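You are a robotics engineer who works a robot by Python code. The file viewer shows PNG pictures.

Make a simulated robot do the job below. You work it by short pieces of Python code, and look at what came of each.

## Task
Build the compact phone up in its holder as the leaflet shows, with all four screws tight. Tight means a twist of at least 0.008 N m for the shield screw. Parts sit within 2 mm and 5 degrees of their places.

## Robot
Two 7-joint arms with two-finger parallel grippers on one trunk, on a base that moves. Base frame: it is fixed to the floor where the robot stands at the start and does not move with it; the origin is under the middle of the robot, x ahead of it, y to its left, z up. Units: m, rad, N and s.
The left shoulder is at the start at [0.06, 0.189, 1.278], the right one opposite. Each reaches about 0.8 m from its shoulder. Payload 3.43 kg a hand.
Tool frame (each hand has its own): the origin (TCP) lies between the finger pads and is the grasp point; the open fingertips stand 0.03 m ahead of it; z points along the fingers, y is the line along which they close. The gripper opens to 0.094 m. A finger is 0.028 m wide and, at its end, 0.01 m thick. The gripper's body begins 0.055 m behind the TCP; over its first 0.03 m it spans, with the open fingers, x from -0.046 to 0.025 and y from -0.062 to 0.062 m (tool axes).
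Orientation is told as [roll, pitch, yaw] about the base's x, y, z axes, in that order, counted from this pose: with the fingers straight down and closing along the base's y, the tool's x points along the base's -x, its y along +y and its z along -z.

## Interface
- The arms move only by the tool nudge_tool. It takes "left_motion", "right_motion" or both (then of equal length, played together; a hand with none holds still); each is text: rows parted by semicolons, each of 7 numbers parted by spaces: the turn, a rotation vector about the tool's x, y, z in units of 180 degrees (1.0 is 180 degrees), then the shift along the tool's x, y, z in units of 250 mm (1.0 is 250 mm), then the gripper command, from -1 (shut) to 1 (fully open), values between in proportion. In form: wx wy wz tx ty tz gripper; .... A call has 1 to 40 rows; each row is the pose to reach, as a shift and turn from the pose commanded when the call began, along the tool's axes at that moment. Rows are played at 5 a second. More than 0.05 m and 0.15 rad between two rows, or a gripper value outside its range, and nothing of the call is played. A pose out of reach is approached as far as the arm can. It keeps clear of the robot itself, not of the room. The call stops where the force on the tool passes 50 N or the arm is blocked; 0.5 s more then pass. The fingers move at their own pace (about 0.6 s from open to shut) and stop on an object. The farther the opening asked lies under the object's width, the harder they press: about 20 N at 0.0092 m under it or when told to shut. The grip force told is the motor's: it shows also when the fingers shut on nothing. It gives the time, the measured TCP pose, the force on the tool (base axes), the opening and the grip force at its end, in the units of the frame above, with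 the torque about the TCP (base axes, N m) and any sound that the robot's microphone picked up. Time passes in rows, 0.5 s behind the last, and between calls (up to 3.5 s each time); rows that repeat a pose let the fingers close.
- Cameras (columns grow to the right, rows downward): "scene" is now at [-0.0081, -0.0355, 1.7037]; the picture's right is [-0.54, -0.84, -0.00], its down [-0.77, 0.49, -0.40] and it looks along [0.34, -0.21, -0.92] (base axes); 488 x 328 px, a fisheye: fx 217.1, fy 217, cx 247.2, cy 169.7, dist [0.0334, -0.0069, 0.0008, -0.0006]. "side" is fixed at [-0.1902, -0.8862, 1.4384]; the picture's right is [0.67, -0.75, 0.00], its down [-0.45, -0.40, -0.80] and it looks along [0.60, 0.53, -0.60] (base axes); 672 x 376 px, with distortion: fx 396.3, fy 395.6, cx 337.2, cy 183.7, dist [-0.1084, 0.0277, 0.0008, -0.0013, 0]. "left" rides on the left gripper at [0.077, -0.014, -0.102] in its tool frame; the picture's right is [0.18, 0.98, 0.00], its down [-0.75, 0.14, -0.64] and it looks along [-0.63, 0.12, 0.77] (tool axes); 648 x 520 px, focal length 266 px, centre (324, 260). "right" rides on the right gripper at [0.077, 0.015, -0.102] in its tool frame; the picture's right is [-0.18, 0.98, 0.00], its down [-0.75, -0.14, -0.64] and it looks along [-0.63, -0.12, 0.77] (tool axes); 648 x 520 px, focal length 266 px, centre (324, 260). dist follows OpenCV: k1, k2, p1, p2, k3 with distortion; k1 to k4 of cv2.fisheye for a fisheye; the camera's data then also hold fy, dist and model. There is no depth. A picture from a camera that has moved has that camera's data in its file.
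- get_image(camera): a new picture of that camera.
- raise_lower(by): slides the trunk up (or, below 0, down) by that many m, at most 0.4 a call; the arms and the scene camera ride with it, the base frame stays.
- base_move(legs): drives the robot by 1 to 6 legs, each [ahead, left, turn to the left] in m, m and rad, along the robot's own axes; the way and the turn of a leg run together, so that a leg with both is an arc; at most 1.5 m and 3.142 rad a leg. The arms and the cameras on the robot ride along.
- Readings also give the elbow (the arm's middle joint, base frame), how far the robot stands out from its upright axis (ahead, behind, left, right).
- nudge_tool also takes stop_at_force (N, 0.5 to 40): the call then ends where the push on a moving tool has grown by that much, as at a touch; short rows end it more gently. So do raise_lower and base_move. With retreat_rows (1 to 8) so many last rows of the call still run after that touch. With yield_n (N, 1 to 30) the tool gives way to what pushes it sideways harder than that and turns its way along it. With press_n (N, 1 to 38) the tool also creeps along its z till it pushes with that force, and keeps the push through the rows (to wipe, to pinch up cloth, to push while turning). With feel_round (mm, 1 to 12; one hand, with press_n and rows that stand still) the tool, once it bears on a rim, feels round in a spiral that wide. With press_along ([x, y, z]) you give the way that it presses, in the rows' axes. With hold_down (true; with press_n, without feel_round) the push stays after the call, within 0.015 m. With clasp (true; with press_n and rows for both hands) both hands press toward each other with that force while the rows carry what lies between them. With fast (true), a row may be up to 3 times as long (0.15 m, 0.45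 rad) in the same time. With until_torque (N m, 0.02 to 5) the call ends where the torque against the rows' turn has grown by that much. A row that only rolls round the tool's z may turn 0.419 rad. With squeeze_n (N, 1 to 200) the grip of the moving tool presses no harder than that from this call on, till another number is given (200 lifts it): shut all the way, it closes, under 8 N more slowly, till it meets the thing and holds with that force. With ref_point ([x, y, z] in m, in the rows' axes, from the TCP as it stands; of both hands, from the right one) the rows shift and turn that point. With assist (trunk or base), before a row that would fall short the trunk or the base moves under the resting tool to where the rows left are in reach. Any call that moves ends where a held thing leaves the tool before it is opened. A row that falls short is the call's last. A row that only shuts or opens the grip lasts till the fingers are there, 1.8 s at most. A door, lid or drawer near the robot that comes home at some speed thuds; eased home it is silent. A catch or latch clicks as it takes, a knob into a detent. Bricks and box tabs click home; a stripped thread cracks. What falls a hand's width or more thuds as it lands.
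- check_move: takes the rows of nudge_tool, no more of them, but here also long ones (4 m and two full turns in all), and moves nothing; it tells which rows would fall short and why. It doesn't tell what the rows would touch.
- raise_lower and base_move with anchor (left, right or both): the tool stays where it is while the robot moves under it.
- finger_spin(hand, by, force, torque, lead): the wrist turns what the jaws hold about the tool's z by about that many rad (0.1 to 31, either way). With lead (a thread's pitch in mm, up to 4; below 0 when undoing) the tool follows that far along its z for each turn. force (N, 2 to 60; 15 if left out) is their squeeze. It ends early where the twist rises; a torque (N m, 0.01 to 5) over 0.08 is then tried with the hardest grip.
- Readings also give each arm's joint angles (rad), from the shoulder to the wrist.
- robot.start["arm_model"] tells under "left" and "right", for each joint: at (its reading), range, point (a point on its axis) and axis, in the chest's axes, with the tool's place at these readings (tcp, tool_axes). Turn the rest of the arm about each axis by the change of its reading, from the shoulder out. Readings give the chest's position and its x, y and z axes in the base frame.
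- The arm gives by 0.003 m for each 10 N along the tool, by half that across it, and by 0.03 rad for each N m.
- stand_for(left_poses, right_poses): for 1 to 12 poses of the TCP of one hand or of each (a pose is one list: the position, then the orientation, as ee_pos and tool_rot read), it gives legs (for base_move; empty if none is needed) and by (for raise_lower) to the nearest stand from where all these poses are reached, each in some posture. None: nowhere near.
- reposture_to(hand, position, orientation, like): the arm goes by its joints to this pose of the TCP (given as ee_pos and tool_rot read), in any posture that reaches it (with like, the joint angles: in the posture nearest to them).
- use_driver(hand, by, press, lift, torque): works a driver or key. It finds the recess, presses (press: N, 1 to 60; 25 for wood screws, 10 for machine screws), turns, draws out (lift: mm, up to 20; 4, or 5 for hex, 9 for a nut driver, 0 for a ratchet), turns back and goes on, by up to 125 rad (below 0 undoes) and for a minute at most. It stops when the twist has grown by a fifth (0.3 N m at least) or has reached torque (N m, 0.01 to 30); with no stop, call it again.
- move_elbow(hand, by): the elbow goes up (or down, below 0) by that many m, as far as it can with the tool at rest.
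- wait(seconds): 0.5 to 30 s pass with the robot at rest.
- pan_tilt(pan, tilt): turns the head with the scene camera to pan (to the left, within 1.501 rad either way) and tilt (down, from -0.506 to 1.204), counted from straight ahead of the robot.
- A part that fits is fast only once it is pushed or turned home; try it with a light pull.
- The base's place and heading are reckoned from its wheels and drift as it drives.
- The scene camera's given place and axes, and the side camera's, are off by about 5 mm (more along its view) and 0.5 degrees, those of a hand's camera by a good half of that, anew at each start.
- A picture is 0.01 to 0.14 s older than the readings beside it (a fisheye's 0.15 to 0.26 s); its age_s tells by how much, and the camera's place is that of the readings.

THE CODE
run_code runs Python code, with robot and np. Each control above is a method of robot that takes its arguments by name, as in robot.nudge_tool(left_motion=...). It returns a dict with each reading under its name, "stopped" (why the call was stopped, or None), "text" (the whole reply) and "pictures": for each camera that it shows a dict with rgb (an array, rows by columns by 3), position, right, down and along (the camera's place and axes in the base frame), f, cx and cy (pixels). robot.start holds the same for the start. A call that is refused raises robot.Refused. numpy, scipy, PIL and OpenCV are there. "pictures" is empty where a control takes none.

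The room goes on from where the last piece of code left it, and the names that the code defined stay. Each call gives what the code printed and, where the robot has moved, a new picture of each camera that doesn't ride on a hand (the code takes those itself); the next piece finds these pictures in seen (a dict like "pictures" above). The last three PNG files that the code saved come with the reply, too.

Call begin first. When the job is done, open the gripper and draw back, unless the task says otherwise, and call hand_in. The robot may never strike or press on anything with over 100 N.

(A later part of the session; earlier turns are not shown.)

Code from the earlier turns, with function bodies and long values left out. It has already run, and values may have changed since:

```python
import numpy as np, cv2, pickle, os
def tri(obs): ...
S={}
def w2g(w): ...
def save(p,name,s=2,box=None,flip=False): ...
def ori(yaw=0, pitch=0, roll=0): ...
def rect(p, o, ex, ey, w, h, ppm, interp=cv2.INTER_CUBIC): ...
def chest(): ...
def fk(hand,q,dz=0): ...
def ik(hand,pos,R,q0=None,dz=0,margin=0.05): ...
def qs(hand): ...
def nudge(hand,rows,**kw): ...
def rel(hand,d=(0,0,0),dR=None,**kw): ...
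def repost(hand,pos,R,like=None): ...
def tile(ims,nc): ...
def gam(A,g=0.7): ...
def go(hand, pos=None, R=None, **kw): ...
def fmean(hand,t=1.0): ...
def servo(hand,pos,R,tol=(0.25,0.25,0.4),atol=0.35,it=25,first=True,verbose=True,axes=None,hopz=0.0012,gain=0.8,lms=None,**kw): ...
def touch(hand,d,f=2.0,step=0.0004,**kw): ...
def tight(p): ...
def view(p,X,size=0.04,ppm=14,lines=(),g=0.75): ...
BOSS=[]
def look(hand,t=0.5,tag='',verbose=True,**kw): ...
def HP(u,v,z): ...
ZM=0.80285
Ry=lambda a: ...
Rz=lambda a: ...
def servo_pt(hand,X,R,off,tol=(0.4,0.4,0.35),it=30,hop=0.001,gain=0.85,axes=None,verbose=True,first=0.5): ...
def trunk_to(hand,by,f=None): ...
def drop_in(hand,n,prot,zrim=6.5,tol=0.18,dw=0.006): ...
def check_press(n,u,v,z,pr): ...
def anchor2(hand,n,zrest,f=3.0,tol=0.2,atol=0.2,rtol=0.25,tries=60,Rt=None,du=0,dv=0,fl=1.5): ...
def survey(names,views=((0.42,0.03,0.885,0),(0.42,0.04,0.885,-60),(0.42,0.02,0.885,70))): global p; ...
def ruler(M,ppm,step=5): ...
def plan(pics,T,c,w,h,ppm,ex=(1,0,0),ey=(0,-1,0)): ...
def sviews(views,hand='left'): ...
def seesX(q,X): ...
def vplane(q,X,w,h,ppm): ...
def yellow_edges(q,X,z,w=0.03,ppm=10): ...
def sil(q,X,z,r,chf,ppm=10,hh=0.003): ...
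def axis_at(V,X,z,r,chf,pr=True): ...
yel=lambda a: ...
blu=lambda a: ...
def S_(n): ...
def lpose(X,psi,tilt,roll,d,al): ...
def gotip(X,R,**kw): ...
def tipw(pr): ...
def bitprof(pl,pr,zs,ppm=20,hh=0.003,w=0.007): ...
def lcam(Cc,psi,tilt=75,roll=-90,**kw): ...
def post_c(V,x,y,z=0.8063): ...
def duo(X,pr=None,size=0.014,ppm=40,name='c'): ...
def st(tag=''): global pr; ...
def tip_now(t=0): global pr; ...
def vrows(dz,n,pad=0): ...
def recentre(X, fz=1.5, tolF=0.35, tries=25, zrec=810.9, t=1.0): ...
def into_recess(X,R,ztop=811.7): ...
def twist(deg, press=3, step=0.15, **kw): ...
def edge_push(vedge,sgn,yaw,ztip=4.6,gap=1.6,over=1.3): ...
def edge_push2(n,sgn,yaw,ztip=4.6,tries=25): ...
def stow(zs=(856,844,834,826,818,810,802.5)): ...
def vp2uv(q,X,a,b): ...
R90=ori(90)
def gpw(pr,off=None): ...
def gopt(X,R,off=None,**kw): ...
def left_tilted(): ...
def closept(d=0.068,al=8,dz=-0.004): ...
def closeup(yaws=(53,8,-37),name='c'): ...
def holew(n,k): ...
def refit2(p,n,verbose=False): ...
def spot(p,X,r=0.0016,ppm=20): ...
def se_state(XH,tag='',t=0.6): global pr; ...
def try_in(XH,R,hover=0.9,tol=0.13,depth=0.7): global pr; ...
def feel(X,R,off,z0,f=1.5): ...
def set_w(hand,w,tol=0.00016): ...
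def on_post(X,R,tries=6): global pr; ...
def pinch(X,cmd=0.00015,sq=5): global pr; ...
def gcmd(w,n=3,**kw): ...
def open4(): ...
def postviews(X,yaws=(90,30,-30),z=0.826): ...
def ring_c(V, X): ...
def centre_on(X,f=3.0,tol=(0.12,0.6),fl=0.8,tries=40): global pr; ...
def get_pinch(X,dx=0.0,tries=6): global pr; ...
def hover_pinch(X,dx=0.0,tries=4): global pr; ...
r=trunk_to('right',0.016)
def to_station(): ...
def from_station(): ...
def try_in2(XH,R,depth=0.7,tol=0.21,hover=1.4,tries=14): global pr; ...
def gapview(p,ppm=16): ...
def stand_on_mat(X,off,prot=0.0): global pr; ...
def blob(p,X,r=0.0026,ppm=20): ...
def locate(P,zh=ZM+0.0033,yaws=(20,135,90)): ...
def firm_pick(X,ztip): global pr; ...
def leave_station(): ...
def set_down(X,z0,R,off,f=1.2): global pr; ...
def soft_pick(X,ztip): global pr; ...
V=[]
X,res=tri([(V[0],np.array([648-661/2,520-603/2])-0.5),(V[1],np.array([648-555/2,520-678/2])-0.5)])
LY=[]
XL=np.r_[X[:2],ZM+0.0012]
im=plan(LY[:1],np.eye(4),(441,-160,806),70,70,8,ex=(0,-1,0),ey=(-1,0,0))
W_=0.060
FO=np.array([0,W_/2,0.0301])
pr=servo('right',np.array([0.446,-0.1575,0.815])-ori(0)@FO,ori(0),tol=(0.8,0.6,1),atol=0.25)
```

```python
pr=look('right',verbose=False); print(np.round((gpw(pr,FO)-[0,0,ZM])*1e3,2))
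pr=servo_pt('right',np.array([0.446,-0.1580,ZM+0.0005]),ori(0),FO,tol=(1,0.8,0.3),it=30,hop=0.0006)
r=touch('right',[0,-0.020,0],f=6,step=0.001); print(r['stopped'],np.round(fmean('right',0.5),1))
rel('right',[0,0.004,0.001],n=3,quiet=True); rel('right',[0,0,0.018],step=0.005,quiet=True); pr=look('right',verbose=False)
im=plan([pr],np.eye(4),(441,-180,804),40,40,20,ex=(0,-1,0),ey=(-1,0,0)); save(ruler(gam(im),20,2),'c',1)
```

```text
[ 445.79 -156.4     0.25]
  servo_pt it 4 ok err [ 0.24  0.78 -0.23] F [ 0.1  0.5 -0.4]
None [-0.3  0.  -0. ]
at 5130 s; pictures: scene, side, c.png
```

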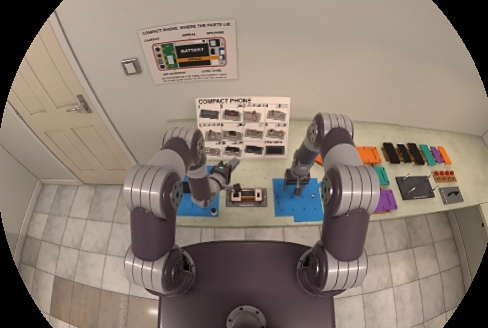

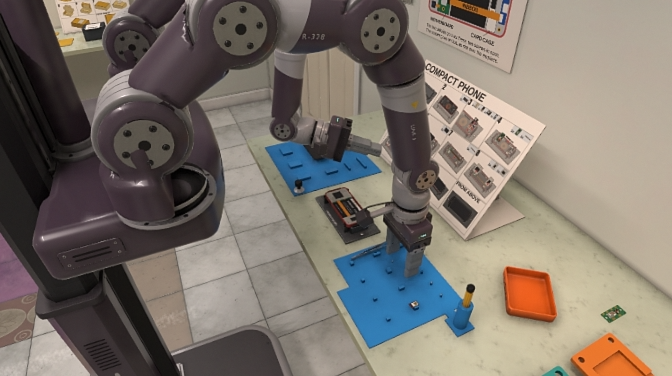

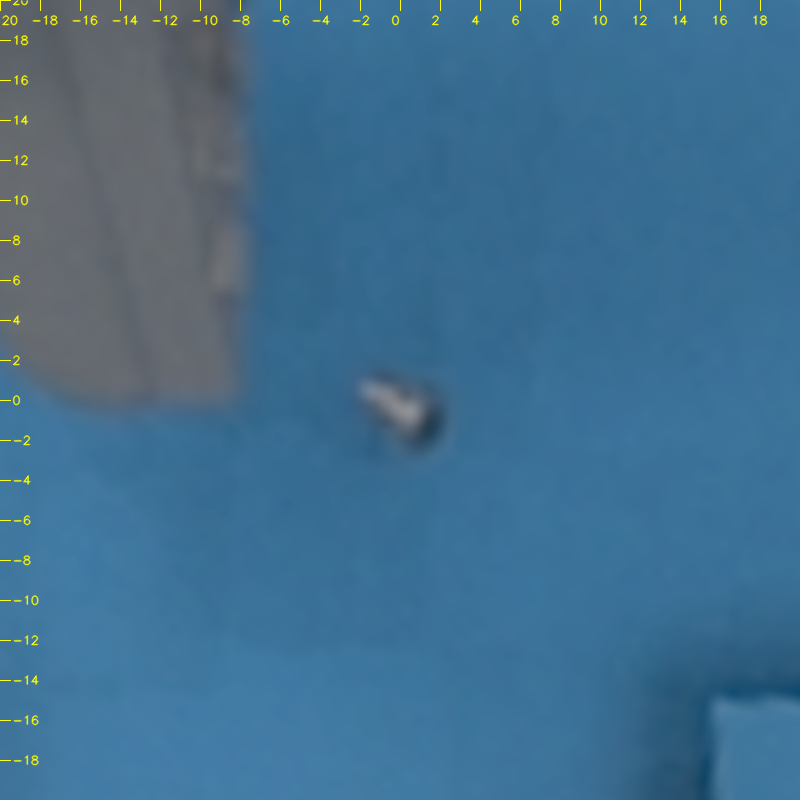

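```python
def lyviews(X,yaws=(0,60,120),z=0.0012):
    LY=[]
    for yw in yaws:
        R=ori(yw); go('right',np.r_[X[:2],0.822]-R@[0.025,0,0.03],R,grip=w2g(0.05),quiet=True); LY.append(tight(look('right',verbose=False)))
    save(tile([ruler(gam(plan([q],np.eye(4),np.r_[X[:2],ZM+z]*1e3,10,10,45,ex=(0,-1,0),ey=(-1,0,0)),0.6),45,1) for q in LY],4),'c',1)
    print([np.round((q['position']-np.r_[X[:2],ZM])*1e3) for q in LY]); return LY
XL=np.array([0.4405,-0.1803]); LY=lyviews(XL,(-60,0,60,130))
```

```text
[array([-11.,  56., 152.]), array([-54.,  18., 152.]), array([-40., -38., 154.]), array([ 21., -52., 151.])]
at 5142 s; pictures: scene, side, c.png
```

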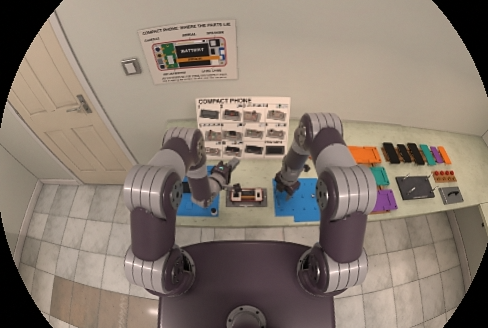

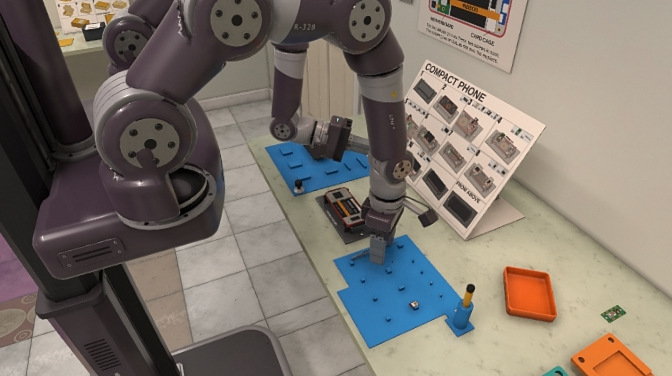

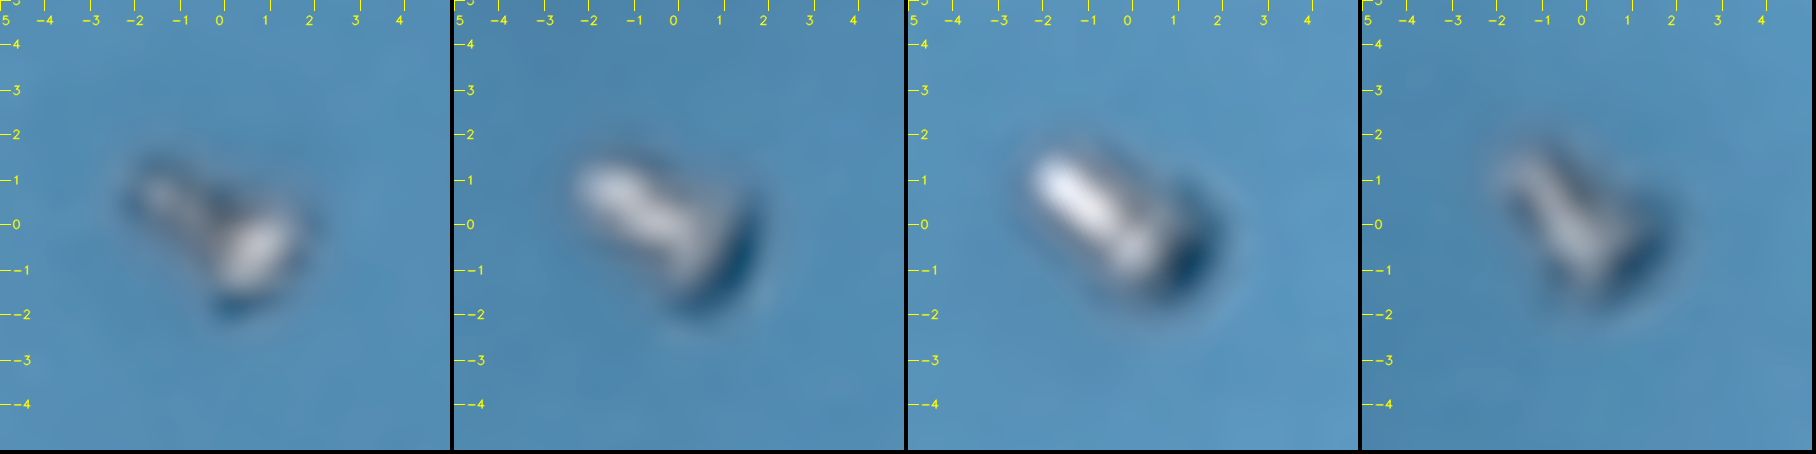

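```python
W_=0.016; FO=np.array([0,W_/2,0.0301])
gopt((0.4362,-0.180,0.82),R90,off=FO,grip=w2g(W_),quiet=True,hold=2)
pr=servo('right',np.array([0.4362,-0.180,0.814])-R90@FO,R90,tol=(0.6,0.8,1),atol=0.25)
gopt((0.4362,-0.180,ZM+0.002),R90,off=FO,step=0.0012,stop_at_force=2,quiet=True,ok=True)
pr=servo_pt('right',np.array([0.4362,-0.180,ZM+0.0005]),R90,FO,tol=(0.8,1,0.3),it=30,hop=0.0006)
r=touch('right',[0.0128,0,0],f=6,step=0.0007); print(r['stopped'],np.round(fmean('right',0.5),1))
rel('right',[-0.003,0,0.001],n=3,quiet=True); rel('right',[0,0,0.018],step=0.005,quiet=True); pr=look('right',verbose=False)
XL=np.array([0.4508,-0.180]); LY=lyviews(XL,(130,60,0,-60))
```

```text
servo right it 2 ok err mm [0.52 0.19 0.11] deg [ 0.02 -0.18  0.01] sd [0.05 0.06 0.04] id 3578 F [-0.1 -0.4  0.3]
  servo_pt it 1 ok err [ 0.32  0.12 -0.14] F [0.  0.  0.3]
None [-0.  -0.3  0. ]
[array([ 22., -49., 152.]), array([-43., -37., 152.]), array([-55.,  17., 153.]), array([-10.,  54., 152.])]
at 5169 s; pictures: scene, side, c.png
```

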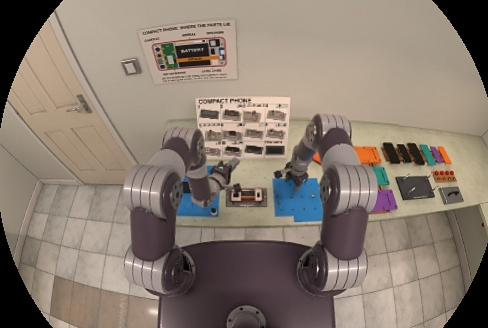

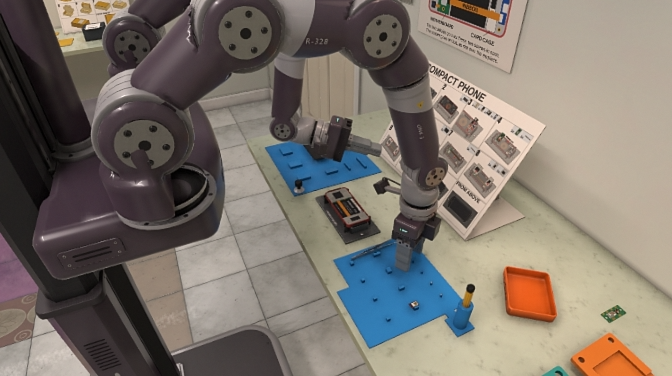

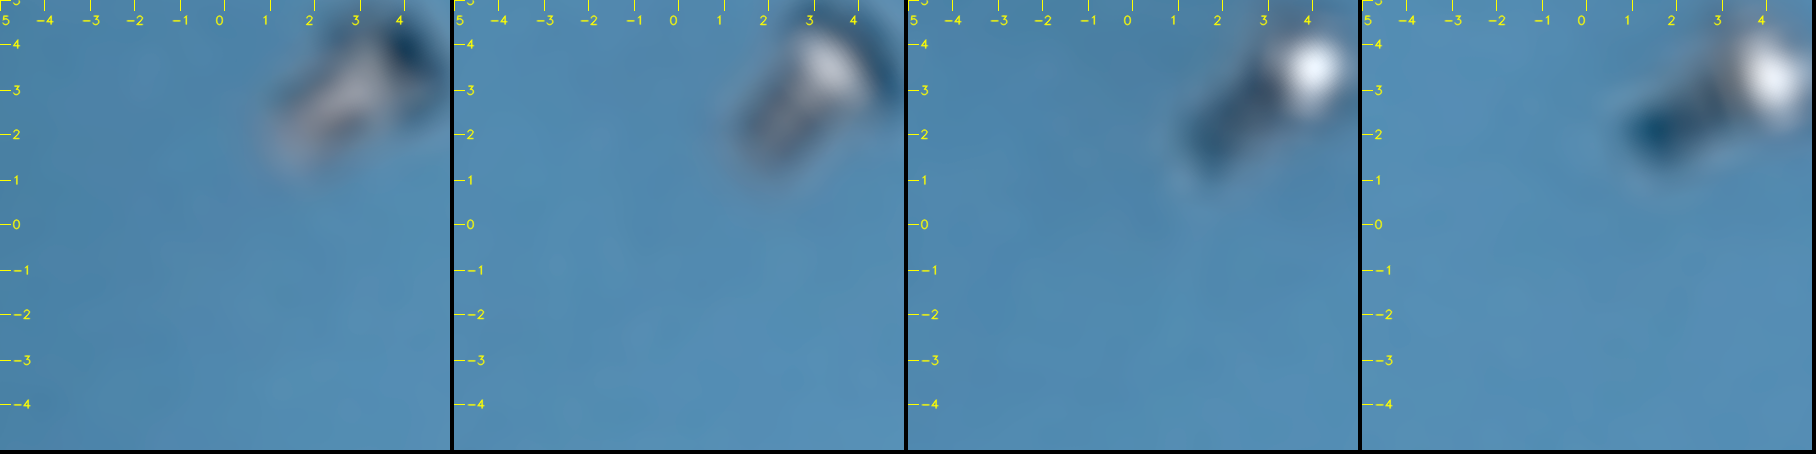

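```python
XL=np.array([0.4537,-0.1829])
save(tile([ruler(gam(plan([q],np.eye(4),np.r_[XL,ZM+0.0012]*1e3,7,7,64,ex=(0,-1,0),ey=(-1,0,0)),0.6),64,1) for q in LY]+[ruler(gam(plan(LY,np.eye(4),np.r_[XL,ZM+z]*1e3,7,7,64,ex=(0,-1,0),ey=(-1,0,0)),0.6),64,1) for z in(0.0007,0.0015)],3),'c',1)
```

```text
at 5169 s; pictures: c.png
```

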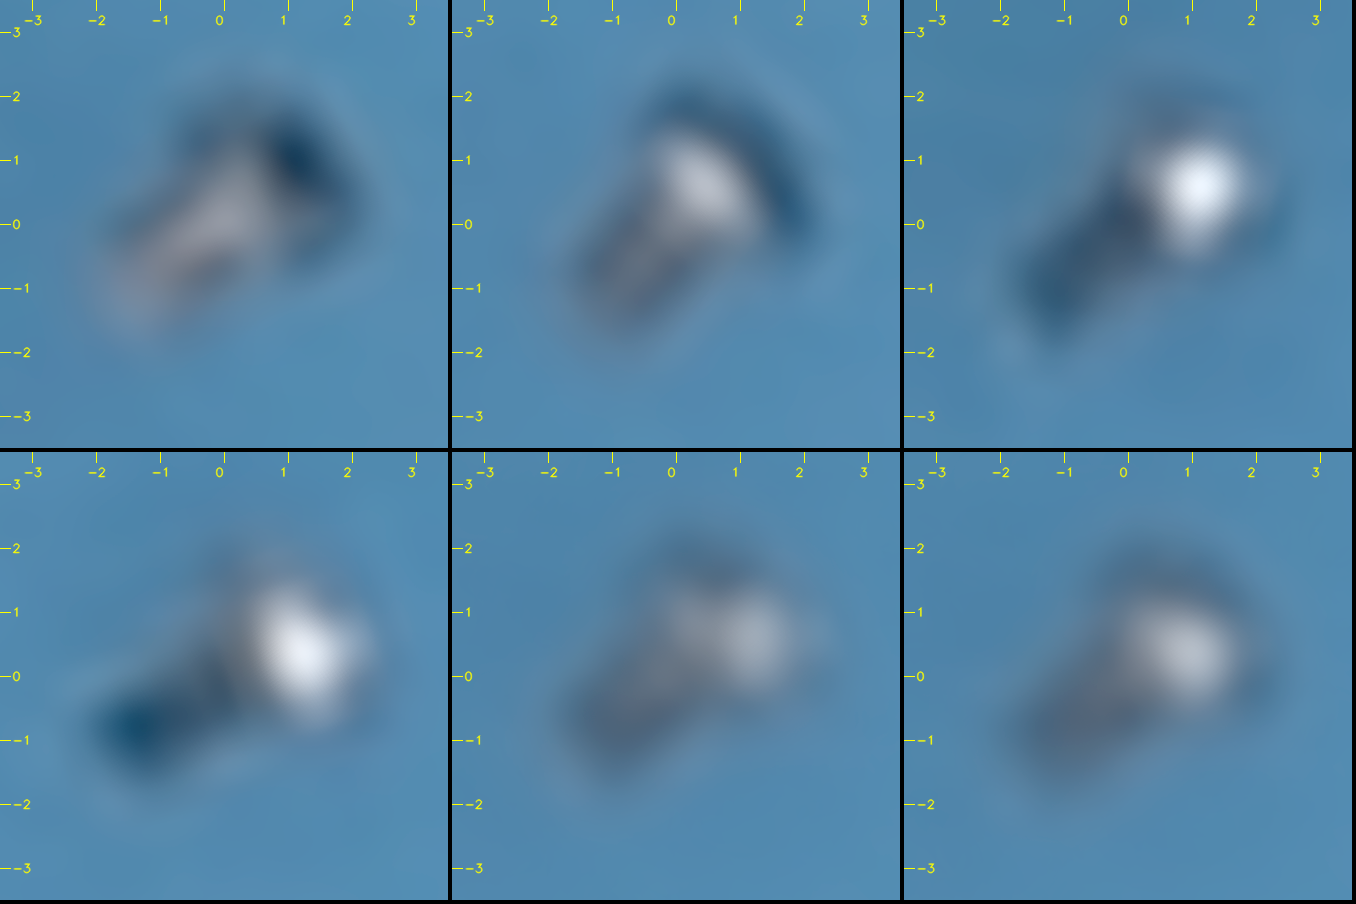

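```python
HL=np.array([0.45435,-0.18395]); RL=ori(129); OL=np.array([-0.0107,0,0.0301])
gopt(np.r_[HL,0.825],ori(30),off=OL,quiet=True); gopt(np.r_[HL,0.822],RL,off=OL,grip=w2g(0.012),quiet=True); print(gcmd(0.0063))
pr=servo('right',np.r_[HL,0.814]-RL@OL,RL,tol=(0.4,0.4,0.8),atol=0.25)
gopt(np.r_[HL,ZM+0.0045],RL,off=OL,step=0.001,stop_at_force=2,quiet=True)
pr=servo_pt('right',np.r_[HL,ZM+0.0042],RL,OL,tol=(0.3,0.3,0.5),it=40,hop=0.0006)
A=view(pr,np.r_[HL,ZM+0.001],0.03,22)
z=(gpw(pr,OL)[2]-ZM); trunk_to('right',-z-0.0002); F=fmean('right',0.6); pr=look('right',0,verbose=False)
print(np.round(RL.T@(gpw(pr,OL)-np.r_[HL,ZM])*1e3,2),np.round(F,1),S['right_gripper_width'])
save(np.hstack([A,view(pr,np.r_[HL,ZM+0.001],0.03,22)]),'c',1)
```

```text
(0.007, 0.0)
  servo right it 4 ok err mm [-0.34 -0.11  0.41] deg [ 0.   -0.24 -0.01] sd [0.04 0.05 0.05] id 3590 F [-0.7  0.3  0.1]
  servo_pt it 14 ok err [-0.12  0.1  -0.16] F [ 0.7 -0.2  0.5]
[0.23 0.09 0.07] [-0.7  0.4  3. ] 0.0069
at 5193 s; pictures: scene, side, c.png
```

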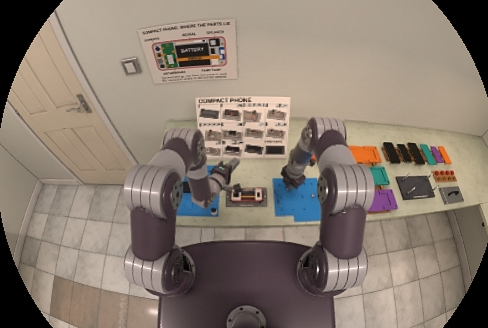

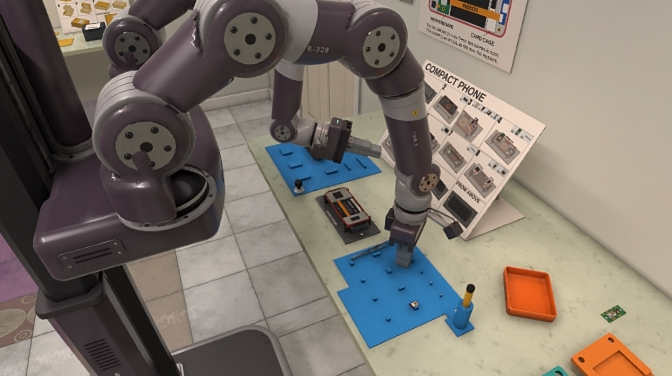

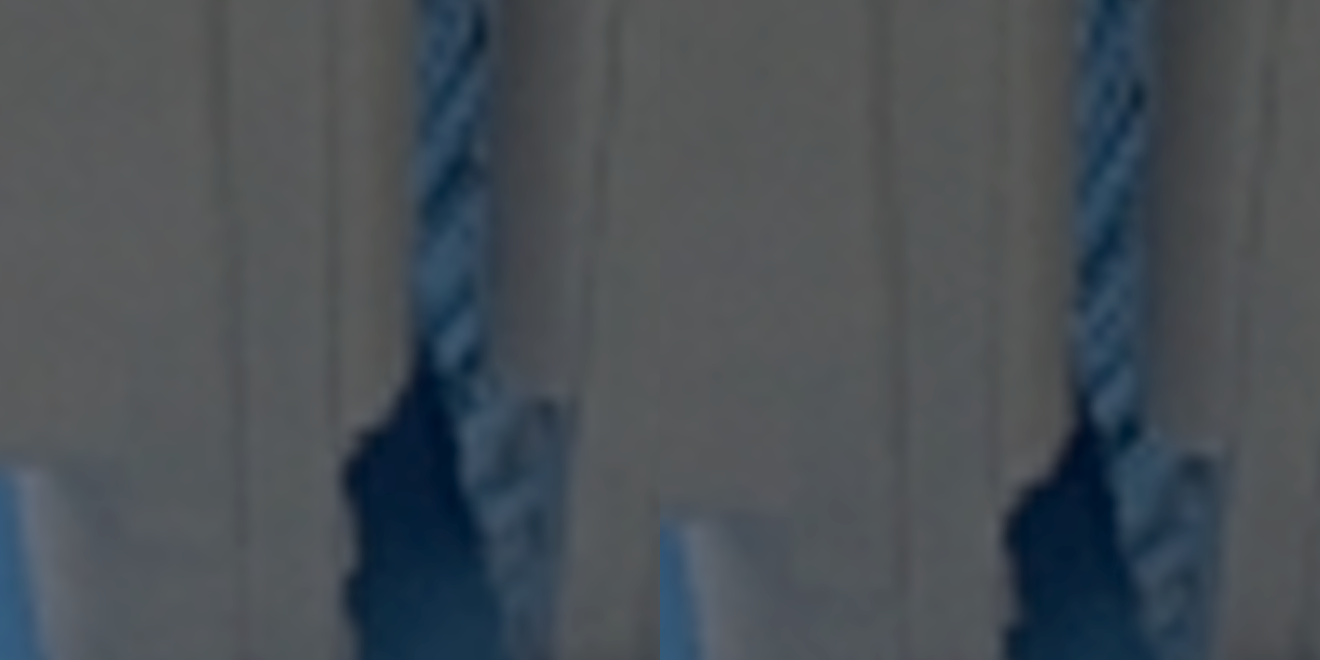

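```python
nudge('right',[np.r_[np.zeros(6),w2g(0.0019)]]*2,squeeze_n=200); F=fmean('right',0.8); pr=look('right',0,verbose=False)
print(np.round(RL.T@(gpw(pr,OL)-np.r_[HL,ZM])*1e3,2),np.round(F,1),S['right_gripper_width'],S['right_gripper_force'])
save(view(pr,np.r_[HL,ZM+0.001],0.08,10),'c',1)
```

```text
[0.36 0.24 0.03] [-0.1  0.4  2.9] 0.0029 2.9
at 5195 s; pictures: scene, side, c.png
```

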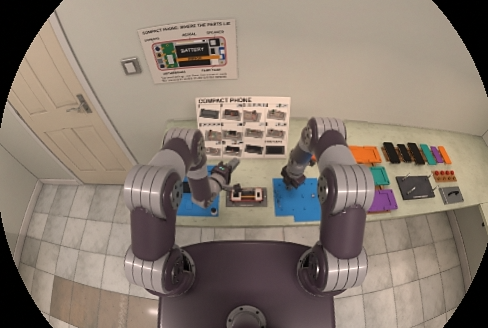

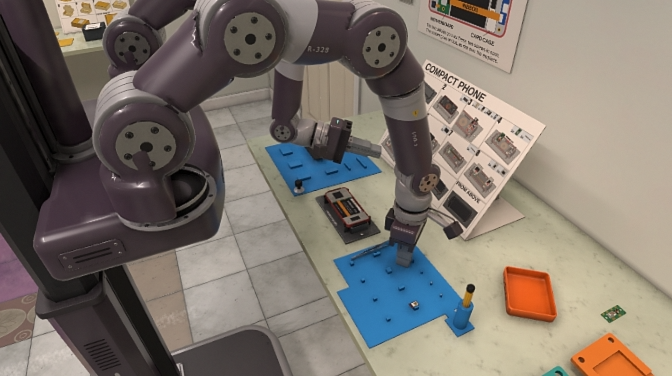

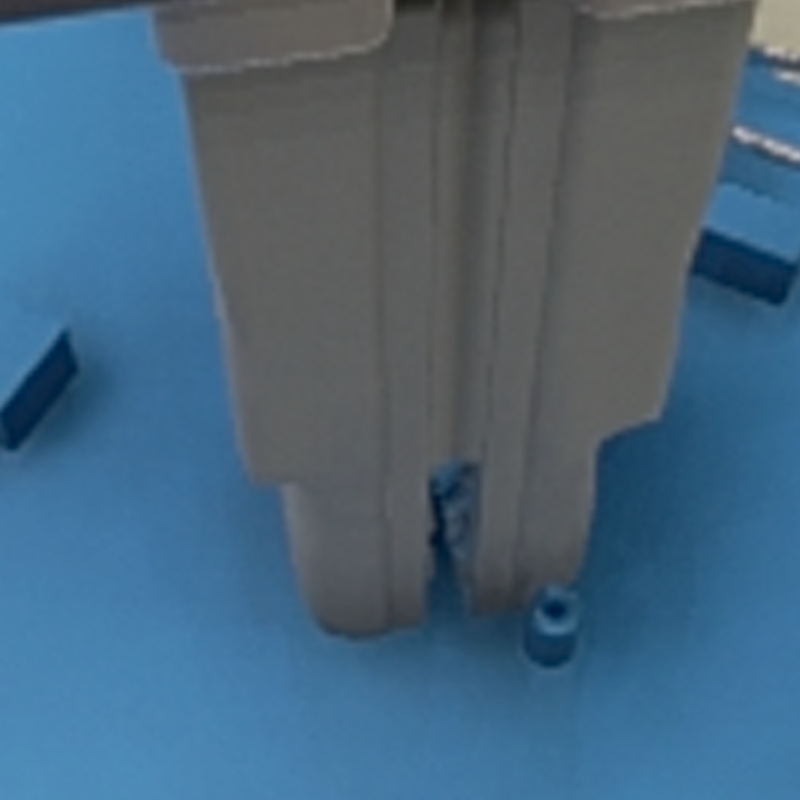

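```python
r=trunk_to('right',0.014); pr=look('right',verbose=False); print(r['stopped'],S['right_gripper_width'],S['right_gripper_force'])
to_station()
def closeup2(items,off,size=0.014,ppm=40):
    out=[]
    for i,(yw,dz) in enumerate(items):
        XCU,hd=closept(dz=dz); R=ori(yw)
        if i==0: gopt(XCU+[0,-0.05,0],R,off=off,step=0.02,quiet=True); gopt(XCU,R,off=off,step=0.005,stop_at_force=3,quiet=True)
        else: gopt(XCU,R,off=off,quiet=True,stop_at_force=4)
        pr=look('right',verbose=False); pl=look('left',0,verbose=False); out.append((pr,pl))
    save(tile([ruler(gam(vplane(pl,gpw(pr,off),size,size,ppm)[0],0.6),ppm,1) for pr,pl in out],3),'c',1); print(S['right_gripper_width'],S['right_gripper_force'])
    return out
CU=closeup2([(100,0.003),(143,0.003),(143,0.03)],OL)
```

```text
None 0.0029 2.7
0.0029 2.6
at 5215 s; pictures: scene, side, c.png
```

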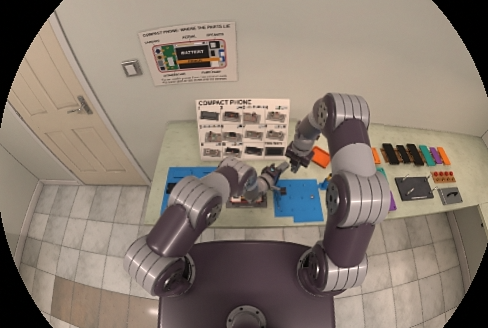

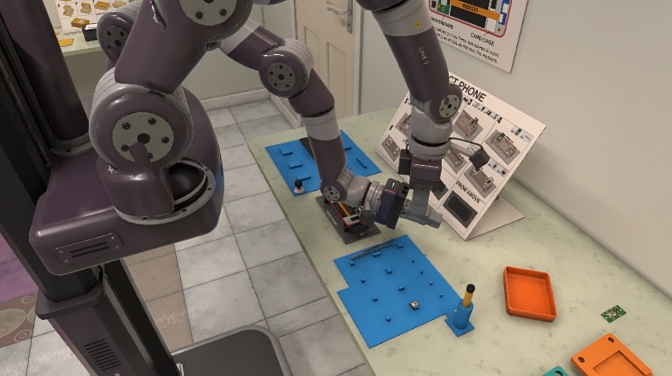

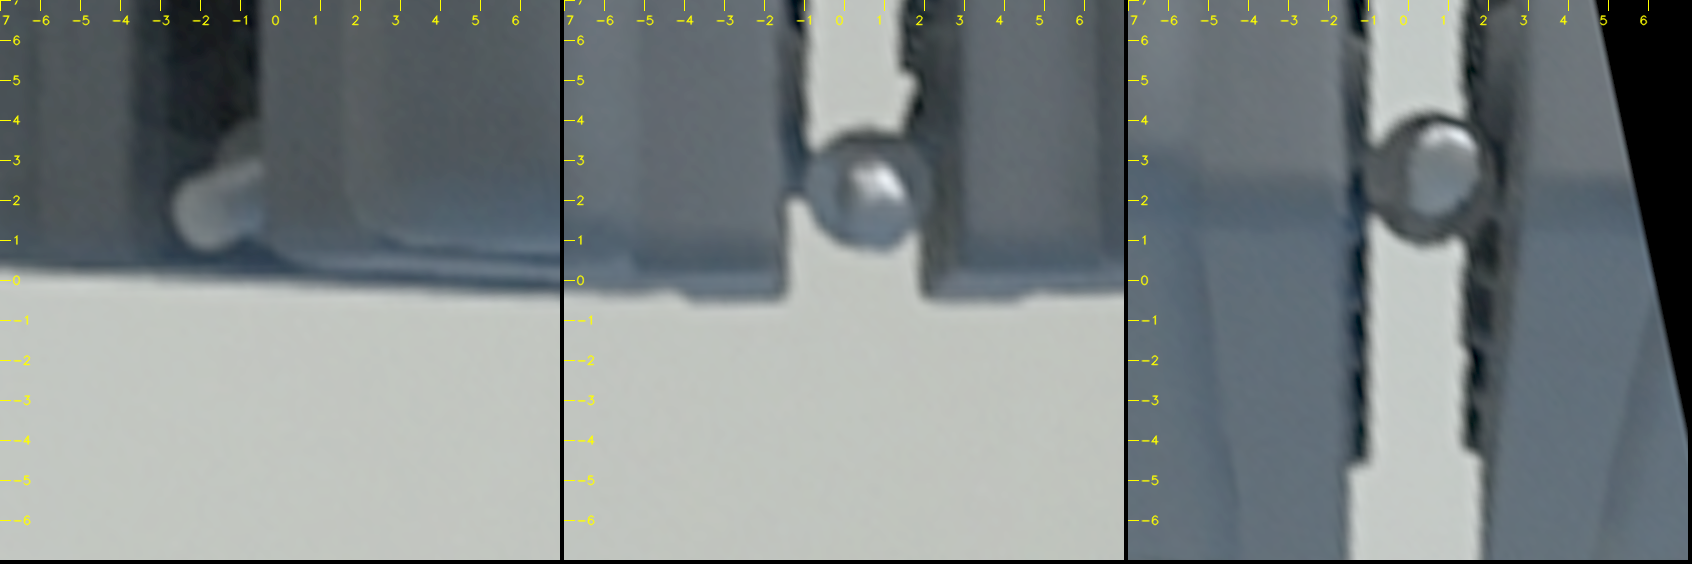

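```python
OE=np.array([-0.0137,0.0,0.0285])
def Rtop(hd,phi): return Rz(hd)@Ry(-phi)@ori(180)
print(np.round(Rtop(0,68),2))
for X in[(0.4785,-0.1515,0.812),(0.4187,-0.201,0.812),tuple(HP(*BOSS[0],6.5))]:
    for hd in(-20,0,20,40,60,90):
        R=Rtop(hd,68); P=np.array(X)-R@OE; out=[]
        for q7 in(-2.7,2.7):
            q,e,a=ik('right',P,R,np.array([0,0.6,0.6,1.7,0,-1.0,q7]))
            if e+a<0.2: out.append(np.round(q,2).tolist())
        print(np.round(X,3),hd,out)
print(chest()[0])
```

```text
[[ 0.37 -0.    0.93]
 [-0.   -1.    0.  ]
 [ 0.93 -0.   -0.37]]
[ 0.478 -0.152  0.812] -20 [[-0.45, 1.28, 0.72, 1.41, 0.75, -1.38, -2.95]]
[ 0.478 -0.152  0.812] 0 []
[ 0.478 -0.152  0.812] 20 [[0.17, 1.4, 0.51, 1.63, -0.48, -1.53, 2.95]]
[ 0.478 -0.152  0.812] 40 [[0.37, 0.98, 1.58, 0.39, -1.15, -1.1, -2.95], [0.37, 1.39, 0.48, 1.49, -1.01, -1.29, 2.95]]
[ 0.478 -0.152  0.812] 60 [[0.44, 1.23, 0.91, 0.83, -1.56, -1.18, -2.95]]
[ 0.478 -0.152  0.812] 90 [[0.4, 1.68, 0.18, 0.8, -2.09, -1.4, -2.7]]
[ 0.419 -0.201  0.812] -20 [[-0.35, 1.25, 0.9, 1.48, 0.63, -1.57, -2.84]]
[ 0.419 -0.201  0.812] 0 []
[ 0.419 -0.201  0.812] 20 [[0.49, 1.26, 0.86, 1.48, -0.77, -1.5, 2.81]]
[ 0.419 -0.201  0.812] 40 [[0.65, 1.31, 0.65, 1.45, -1.26, -1.26, 2.86]]
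[ 0.419 -0.201  0.812] 60 [[0.66, 1.12, 1.17, 0.67, -1.78, -1.22, -2.95]]
[ 0.419 -0.201  0.812] 90 [[0.56, 1.57, 0.29, 0.94, -2.22, -1.38, -2.85]]
[0.44  0.035 0.832] -20 [[-1.02, 1.12, 0.97, 0.87, 1.44, -1.16, 2.95]]
[0.44  0.035 0.832] 0 [[-0.92, 1.38, 0.36, 1.64, 0.86, -1.33, -2.95]]
[0.44  0.035 0.832] 20 []
[0.44  0.035 0.832] 40 []
[0.44  0.035 0.832] 60 [[-0.14, 1.37, 0.37, 1.63, -0.85, -1.34, 2.95]]
[0.44  0.035 0.832] 90 [[-0.03, 1.35, 0.49, 1.12, -1.62, -1.19, -2.95]]
[0.001  0.0007 1.2333]
at 5215 s; pictures: none, as the robot has not moved
```

```python
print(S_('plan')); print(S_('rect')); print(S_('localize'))
leave_station()
pr=look('right'); print(gpw(pr),S['right_gripper_width'],S['right_gripper_force'])
save(pr['rgb'],'b',1.5)
```

```text
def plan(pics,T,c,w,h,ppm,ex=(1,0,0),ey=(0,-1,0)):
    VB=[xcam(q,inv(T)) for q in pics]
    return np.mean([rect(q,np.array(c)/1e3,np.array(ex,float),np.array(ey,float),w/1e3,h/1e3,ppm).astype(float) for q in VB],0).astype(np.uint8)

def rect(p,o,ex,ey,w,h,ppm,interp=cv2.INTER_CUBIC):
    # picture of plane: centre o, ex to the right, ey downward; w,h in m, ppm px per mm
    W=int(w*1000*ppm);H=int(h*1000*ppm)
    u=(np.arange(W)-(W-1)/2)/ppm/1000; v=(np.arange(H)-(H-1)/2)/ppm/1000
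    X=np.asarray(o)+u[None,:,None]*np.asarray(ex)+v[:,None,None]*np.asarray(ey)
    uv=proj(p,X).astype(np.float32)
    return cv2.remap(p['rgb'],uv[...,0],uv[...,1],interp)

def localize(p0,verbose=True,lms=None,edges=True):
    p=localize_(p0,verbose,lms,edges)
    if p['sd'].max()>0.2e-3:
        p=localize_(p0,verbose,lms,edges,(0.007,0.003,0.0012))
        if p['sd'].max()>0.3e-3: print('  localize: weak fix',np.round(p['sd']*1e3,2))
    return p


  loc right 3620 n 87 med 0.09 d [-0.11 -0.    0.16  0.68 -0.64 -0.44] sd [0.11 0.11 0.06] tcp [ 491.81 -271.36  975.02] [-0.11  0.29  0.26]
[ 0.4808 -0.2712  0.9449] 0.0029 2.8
at 5224 s; pictures: scene, side, b.png
```

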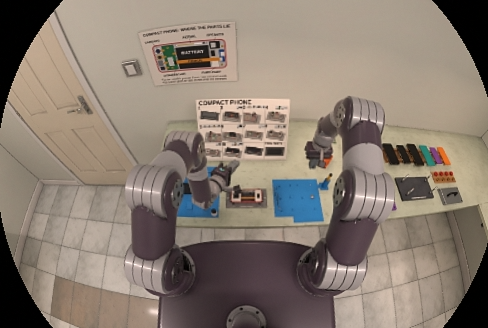

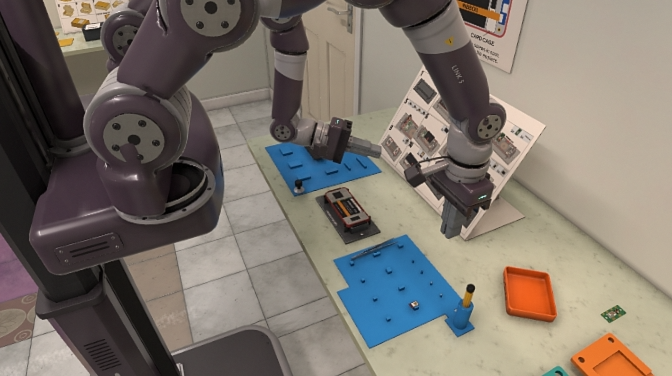

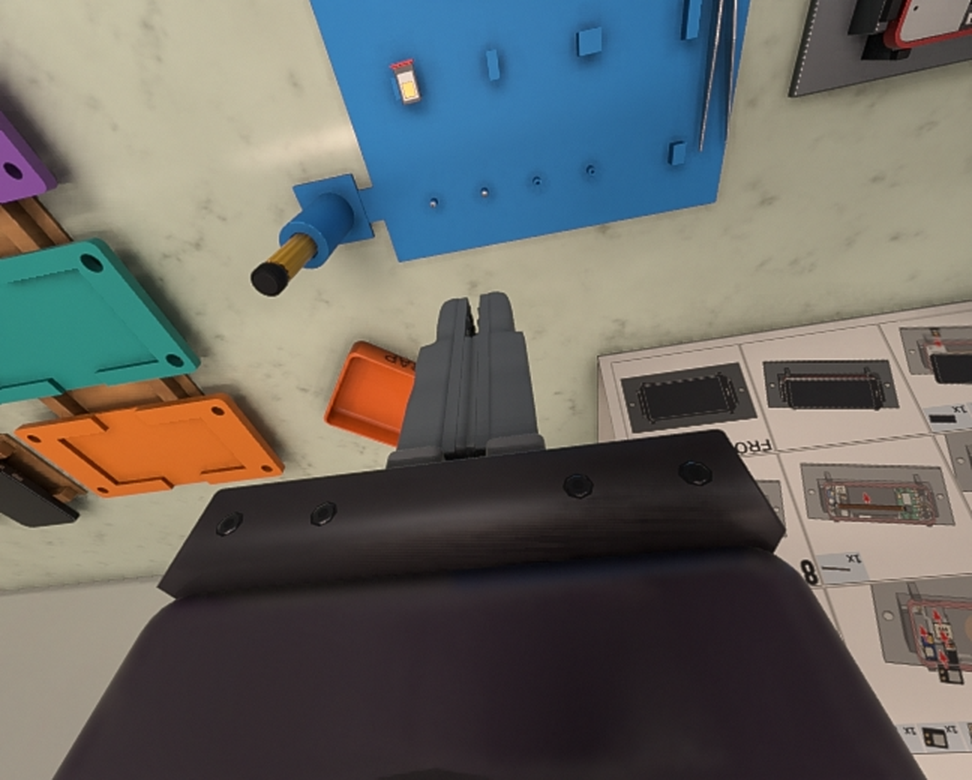

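```python
gopt((0.44,-0.23,0.94),ori(0),step=0.015,quiet=True)
pr=look('right')
A=rect(pr,np.array([0.40,-0.23,0.811]),np.array([0,-1.,0]),np.array([-1.,0,0]),0.26,0.2,4)
save(ruler(A,4,10) if False else A,'b',1)
PED=np.array([0.4187,-0.201])
for hd in (15,20,25,30,35):
    R=Rtop(hd,69); P=np.r_[PED,0.811]-R@np.array([-0.0137,0,0.0295])
    q,e1,e2=ik('right',P,R,q0=[0.49,1.26,0.86,1.48,-0.77,-1.5,2.81]); 
    q2,e3,e4=ik('right',P+[0,0,0.12],R,q0=q)
    print(hd,np.round(P,4),np.round(q,2),round(e1,2),round(e2,2),'| high',np.round(q2,2),round(e3,2),round(e4,2))
print(qs('right') if callable(qs) else '', S['chest position'])
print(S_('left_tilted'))
```

```text
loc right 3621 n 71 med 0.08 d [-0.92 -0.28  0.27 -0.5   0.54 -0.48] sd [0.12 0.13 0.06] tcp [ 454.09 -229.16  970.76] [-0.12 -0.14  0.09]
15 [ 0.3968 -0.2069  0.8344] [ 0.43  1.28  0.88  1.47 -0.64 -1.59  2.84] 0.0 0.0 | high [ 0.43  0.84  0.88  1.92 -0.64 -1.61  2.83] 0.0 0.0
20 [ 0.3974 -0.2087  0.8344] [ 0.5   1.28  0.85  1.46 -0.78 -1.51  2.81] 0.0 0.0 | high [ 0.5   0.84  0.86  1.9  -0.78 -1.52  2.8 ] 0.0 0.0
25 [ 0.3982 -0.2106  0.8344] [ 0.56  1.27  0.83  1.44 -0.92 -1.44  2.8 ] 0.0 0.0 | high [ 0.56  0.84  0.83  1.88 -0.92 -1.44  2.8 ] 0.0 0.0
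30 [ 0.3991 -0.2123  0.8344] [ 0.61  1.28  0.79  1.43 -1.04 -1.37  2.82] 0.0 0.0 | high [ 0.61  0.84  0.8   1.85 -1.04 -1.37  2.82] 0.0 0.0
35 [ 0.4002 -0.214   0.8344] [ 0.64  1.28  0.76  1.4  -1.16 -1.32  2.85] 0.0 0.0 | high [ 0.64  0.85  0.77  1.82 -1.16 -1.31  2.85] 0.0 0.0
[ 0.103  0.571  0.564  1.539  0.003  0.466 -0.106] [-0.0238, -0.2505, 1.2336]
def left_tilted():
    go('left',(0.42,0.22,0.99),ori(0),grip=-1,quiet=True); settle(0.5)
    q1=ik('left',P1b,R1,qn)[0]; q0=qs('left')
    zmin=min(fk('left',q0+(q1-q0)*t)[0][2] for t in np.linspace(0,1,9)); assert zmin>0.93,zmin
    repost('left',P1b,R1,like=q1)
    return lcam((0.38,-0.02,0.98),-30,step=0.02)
at 5226 s; pictures: scene, side, b.png
```

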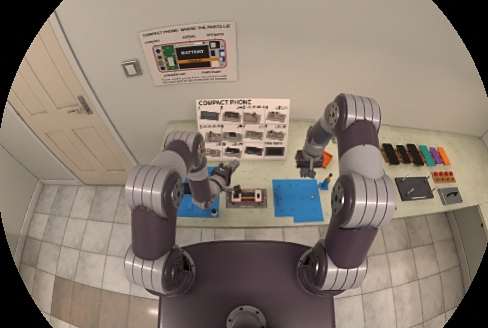

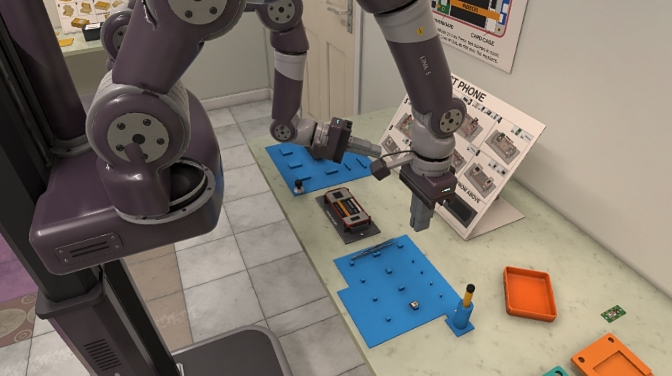

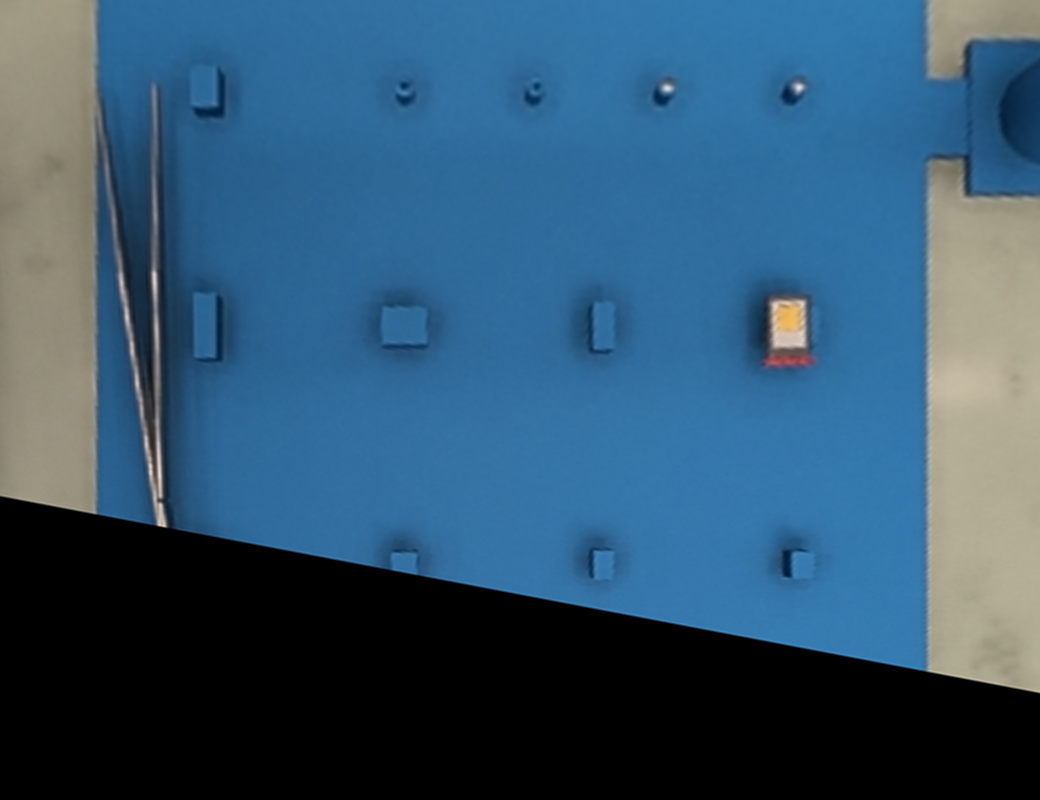

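```python
pl=lcam((0.36,0.22,0.98),-15,tilt=75,step=0.03)
gopt((0.42,-0.22,0.97),ori(0),step=0.015,quiet=True)
CN=np.array([-0.0137,0,0.0295])
RT=Rtop(15,69); PH=np.r_[PED,0.811+0.13]-RT@CN
q1,e1,e2=ik('right',PH,RT,q0=[0.43,0.84,0.88,1.92,-0.64,-1.61,2.83]); q0=qs('right')
print(np.round(q1,2),e1,e2)
for t in np.linspace(0,1,11):
    p_,R_,pts=fk('right',q0+(q1-q0)*t); tip=p_+R_@[0,0,0.03]; cam=p_+R_@[0.11,0,-0.10]
    print(round(t,1),np.round(tip,3),np.round(cam,3),np.round(pts[-2],3))
```

```text
localize: weak fix [0.4  0.17 0.32]
[ 0.43  0.81  0.88  1.96 -0.64 -1.6   2.83] 1.1011944847360785e-05 3.131488545707072e-06
0.0 [ 0.43  -0.217  0.971] [ 0.32  -0.217  1.101] [ 0.43  -0.217  1.206]
0.1 [ 0.44  -0.236  0.946] [ 0.321 -0.203  1.062] [ 0.415 -0.228  1.179]
0.2 [ 0.448 -0.248  0.925] [ 0.327 -0.188  1.029] [ 0.397 -0.238  1.154]
0.3 [ 0.453 -0.255  0.909] [ 0.338 -0.173  1.005] [ 0.378 -0.247  1.132]
0.4 [ 0.456 -0.255  0.898] [ 0.351 -0.159  0.992] [ 0.356 -0.253  1.111]
0.5 [ 0.456 -0.25   0.893] [ 0.364 -0.148  0.993] [ 0.334 -0.258  1.093]
0.6 [ 0.454 -0.241  0.893] [ 0.373 -0.143  1.005] [ 0.31  -0.262  1.077]
0.7 [ 0.45  -0.23   0.899] [ 0.377 -0.147  1.028] [ 0.286 -0.263  1.064]
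0.8 [ 0.443 -0.218  0.911] [ 0.374 -0.161  1.056] [ 0.261 -0.263  1.053]
0.9 [ 0.435 -0.207  0.93 ] [ 0.363 -0.186  1.083] [ 0.236 -0.26   1.044]
1.0 [ 0.424 -0.2    0.954] [ 0.345 -0.221  1.103] [ 0.212 -0.256  1.038]
at 5230 s; pictures: scene, side
```

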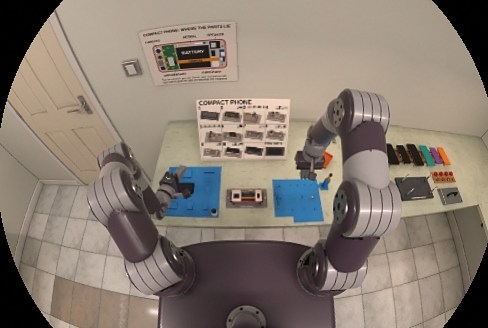

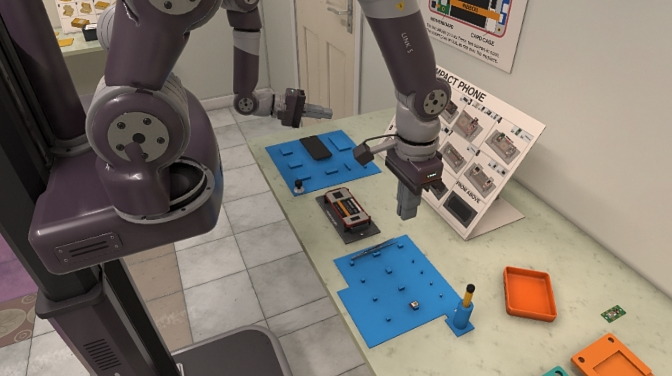

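```python
repost('right',PH,RT,like=q1); print(qs('right'))
pr=look('right'); print(gpw(pr,CN),S['right_gripper_width'],S['right_gripper_force'])
save(pr['rgb'],'b',1.5)
```

```text
Traceback (most recent call last):
  File "code409", line 1, in <module>
    repost('right',PH,RT,like=q1); print(qs('right'))
    ~~~~~~^^^^^^^^^^^^^^^^^^^^^^^
Refused: it found no way there; nothing moved
at 5230 s; pictures: scene, side
```

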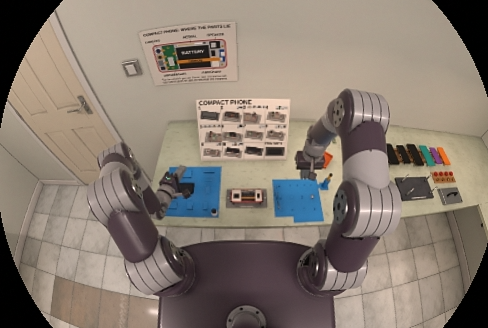

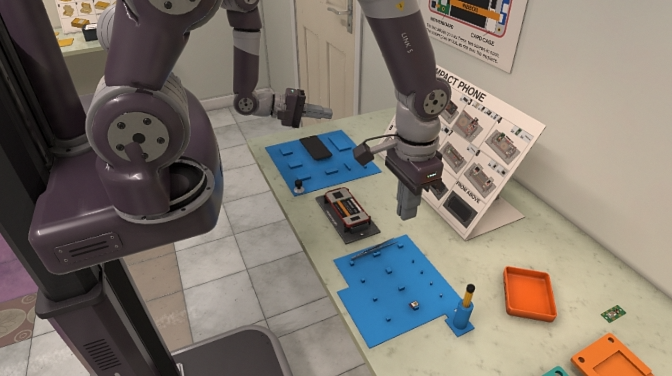

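```python
q0=qs('right'); qm=(q0+q1)/2; pm,Rm,_=fk('right',qm); pm=pm+[0,0,0.06]
qm,e1,e2=ik('right',pm,Rm,q0=qm); print(np.round(qm,2),e1,e2,pm)
for a,b in((q0,qm),(qm,q1)):
    print([round(fk('right',a+(b-a)*t)[0][2],3) for t in np.linspace(0,1,7)])
repost('right',pm,Rm,like=qm); print(qs('right'))
try:
    repost('right',PH,RT,like=q1); print(qs('right'))
except robot.Refused as e: print('refused',e)
pr=look('right'); print(gpw(pr,CN),S['right_gripper_width'],S['right_gripper_force'])
save(pr['rgb'],'b',1.5)
```

```text
[ 0.26  0.44  0.65  1.95 -0.39 -0.47  1.45] 5.6959167263231445e-05 2.5223726345565412e-05 [ 0.4408 -0.2515  0.9783]
[np.float64(1.001), np.float64(0.99), np.float64(0.983), np.float64(0.978), np.float64(0.975), np.float64(0.976), np.float64(0.978)]
[np.float64(0.978), np.float64(0.965), np.float64(0.956), np.float64(0.951), np.float64(0.951), np.float64(0.956), np.float64(0.964)]
Traceback (most recent call last):
  File "code410", line 5, in <module>
    repost('right',pm,Rm,like=qm); print(qs('right'))
    ~~~~~~^^^^^^^^^^^^^^^^^^^^^^^
Refused: it found no way there; nothing moved
at 5230 s; pictures: scene, side
```

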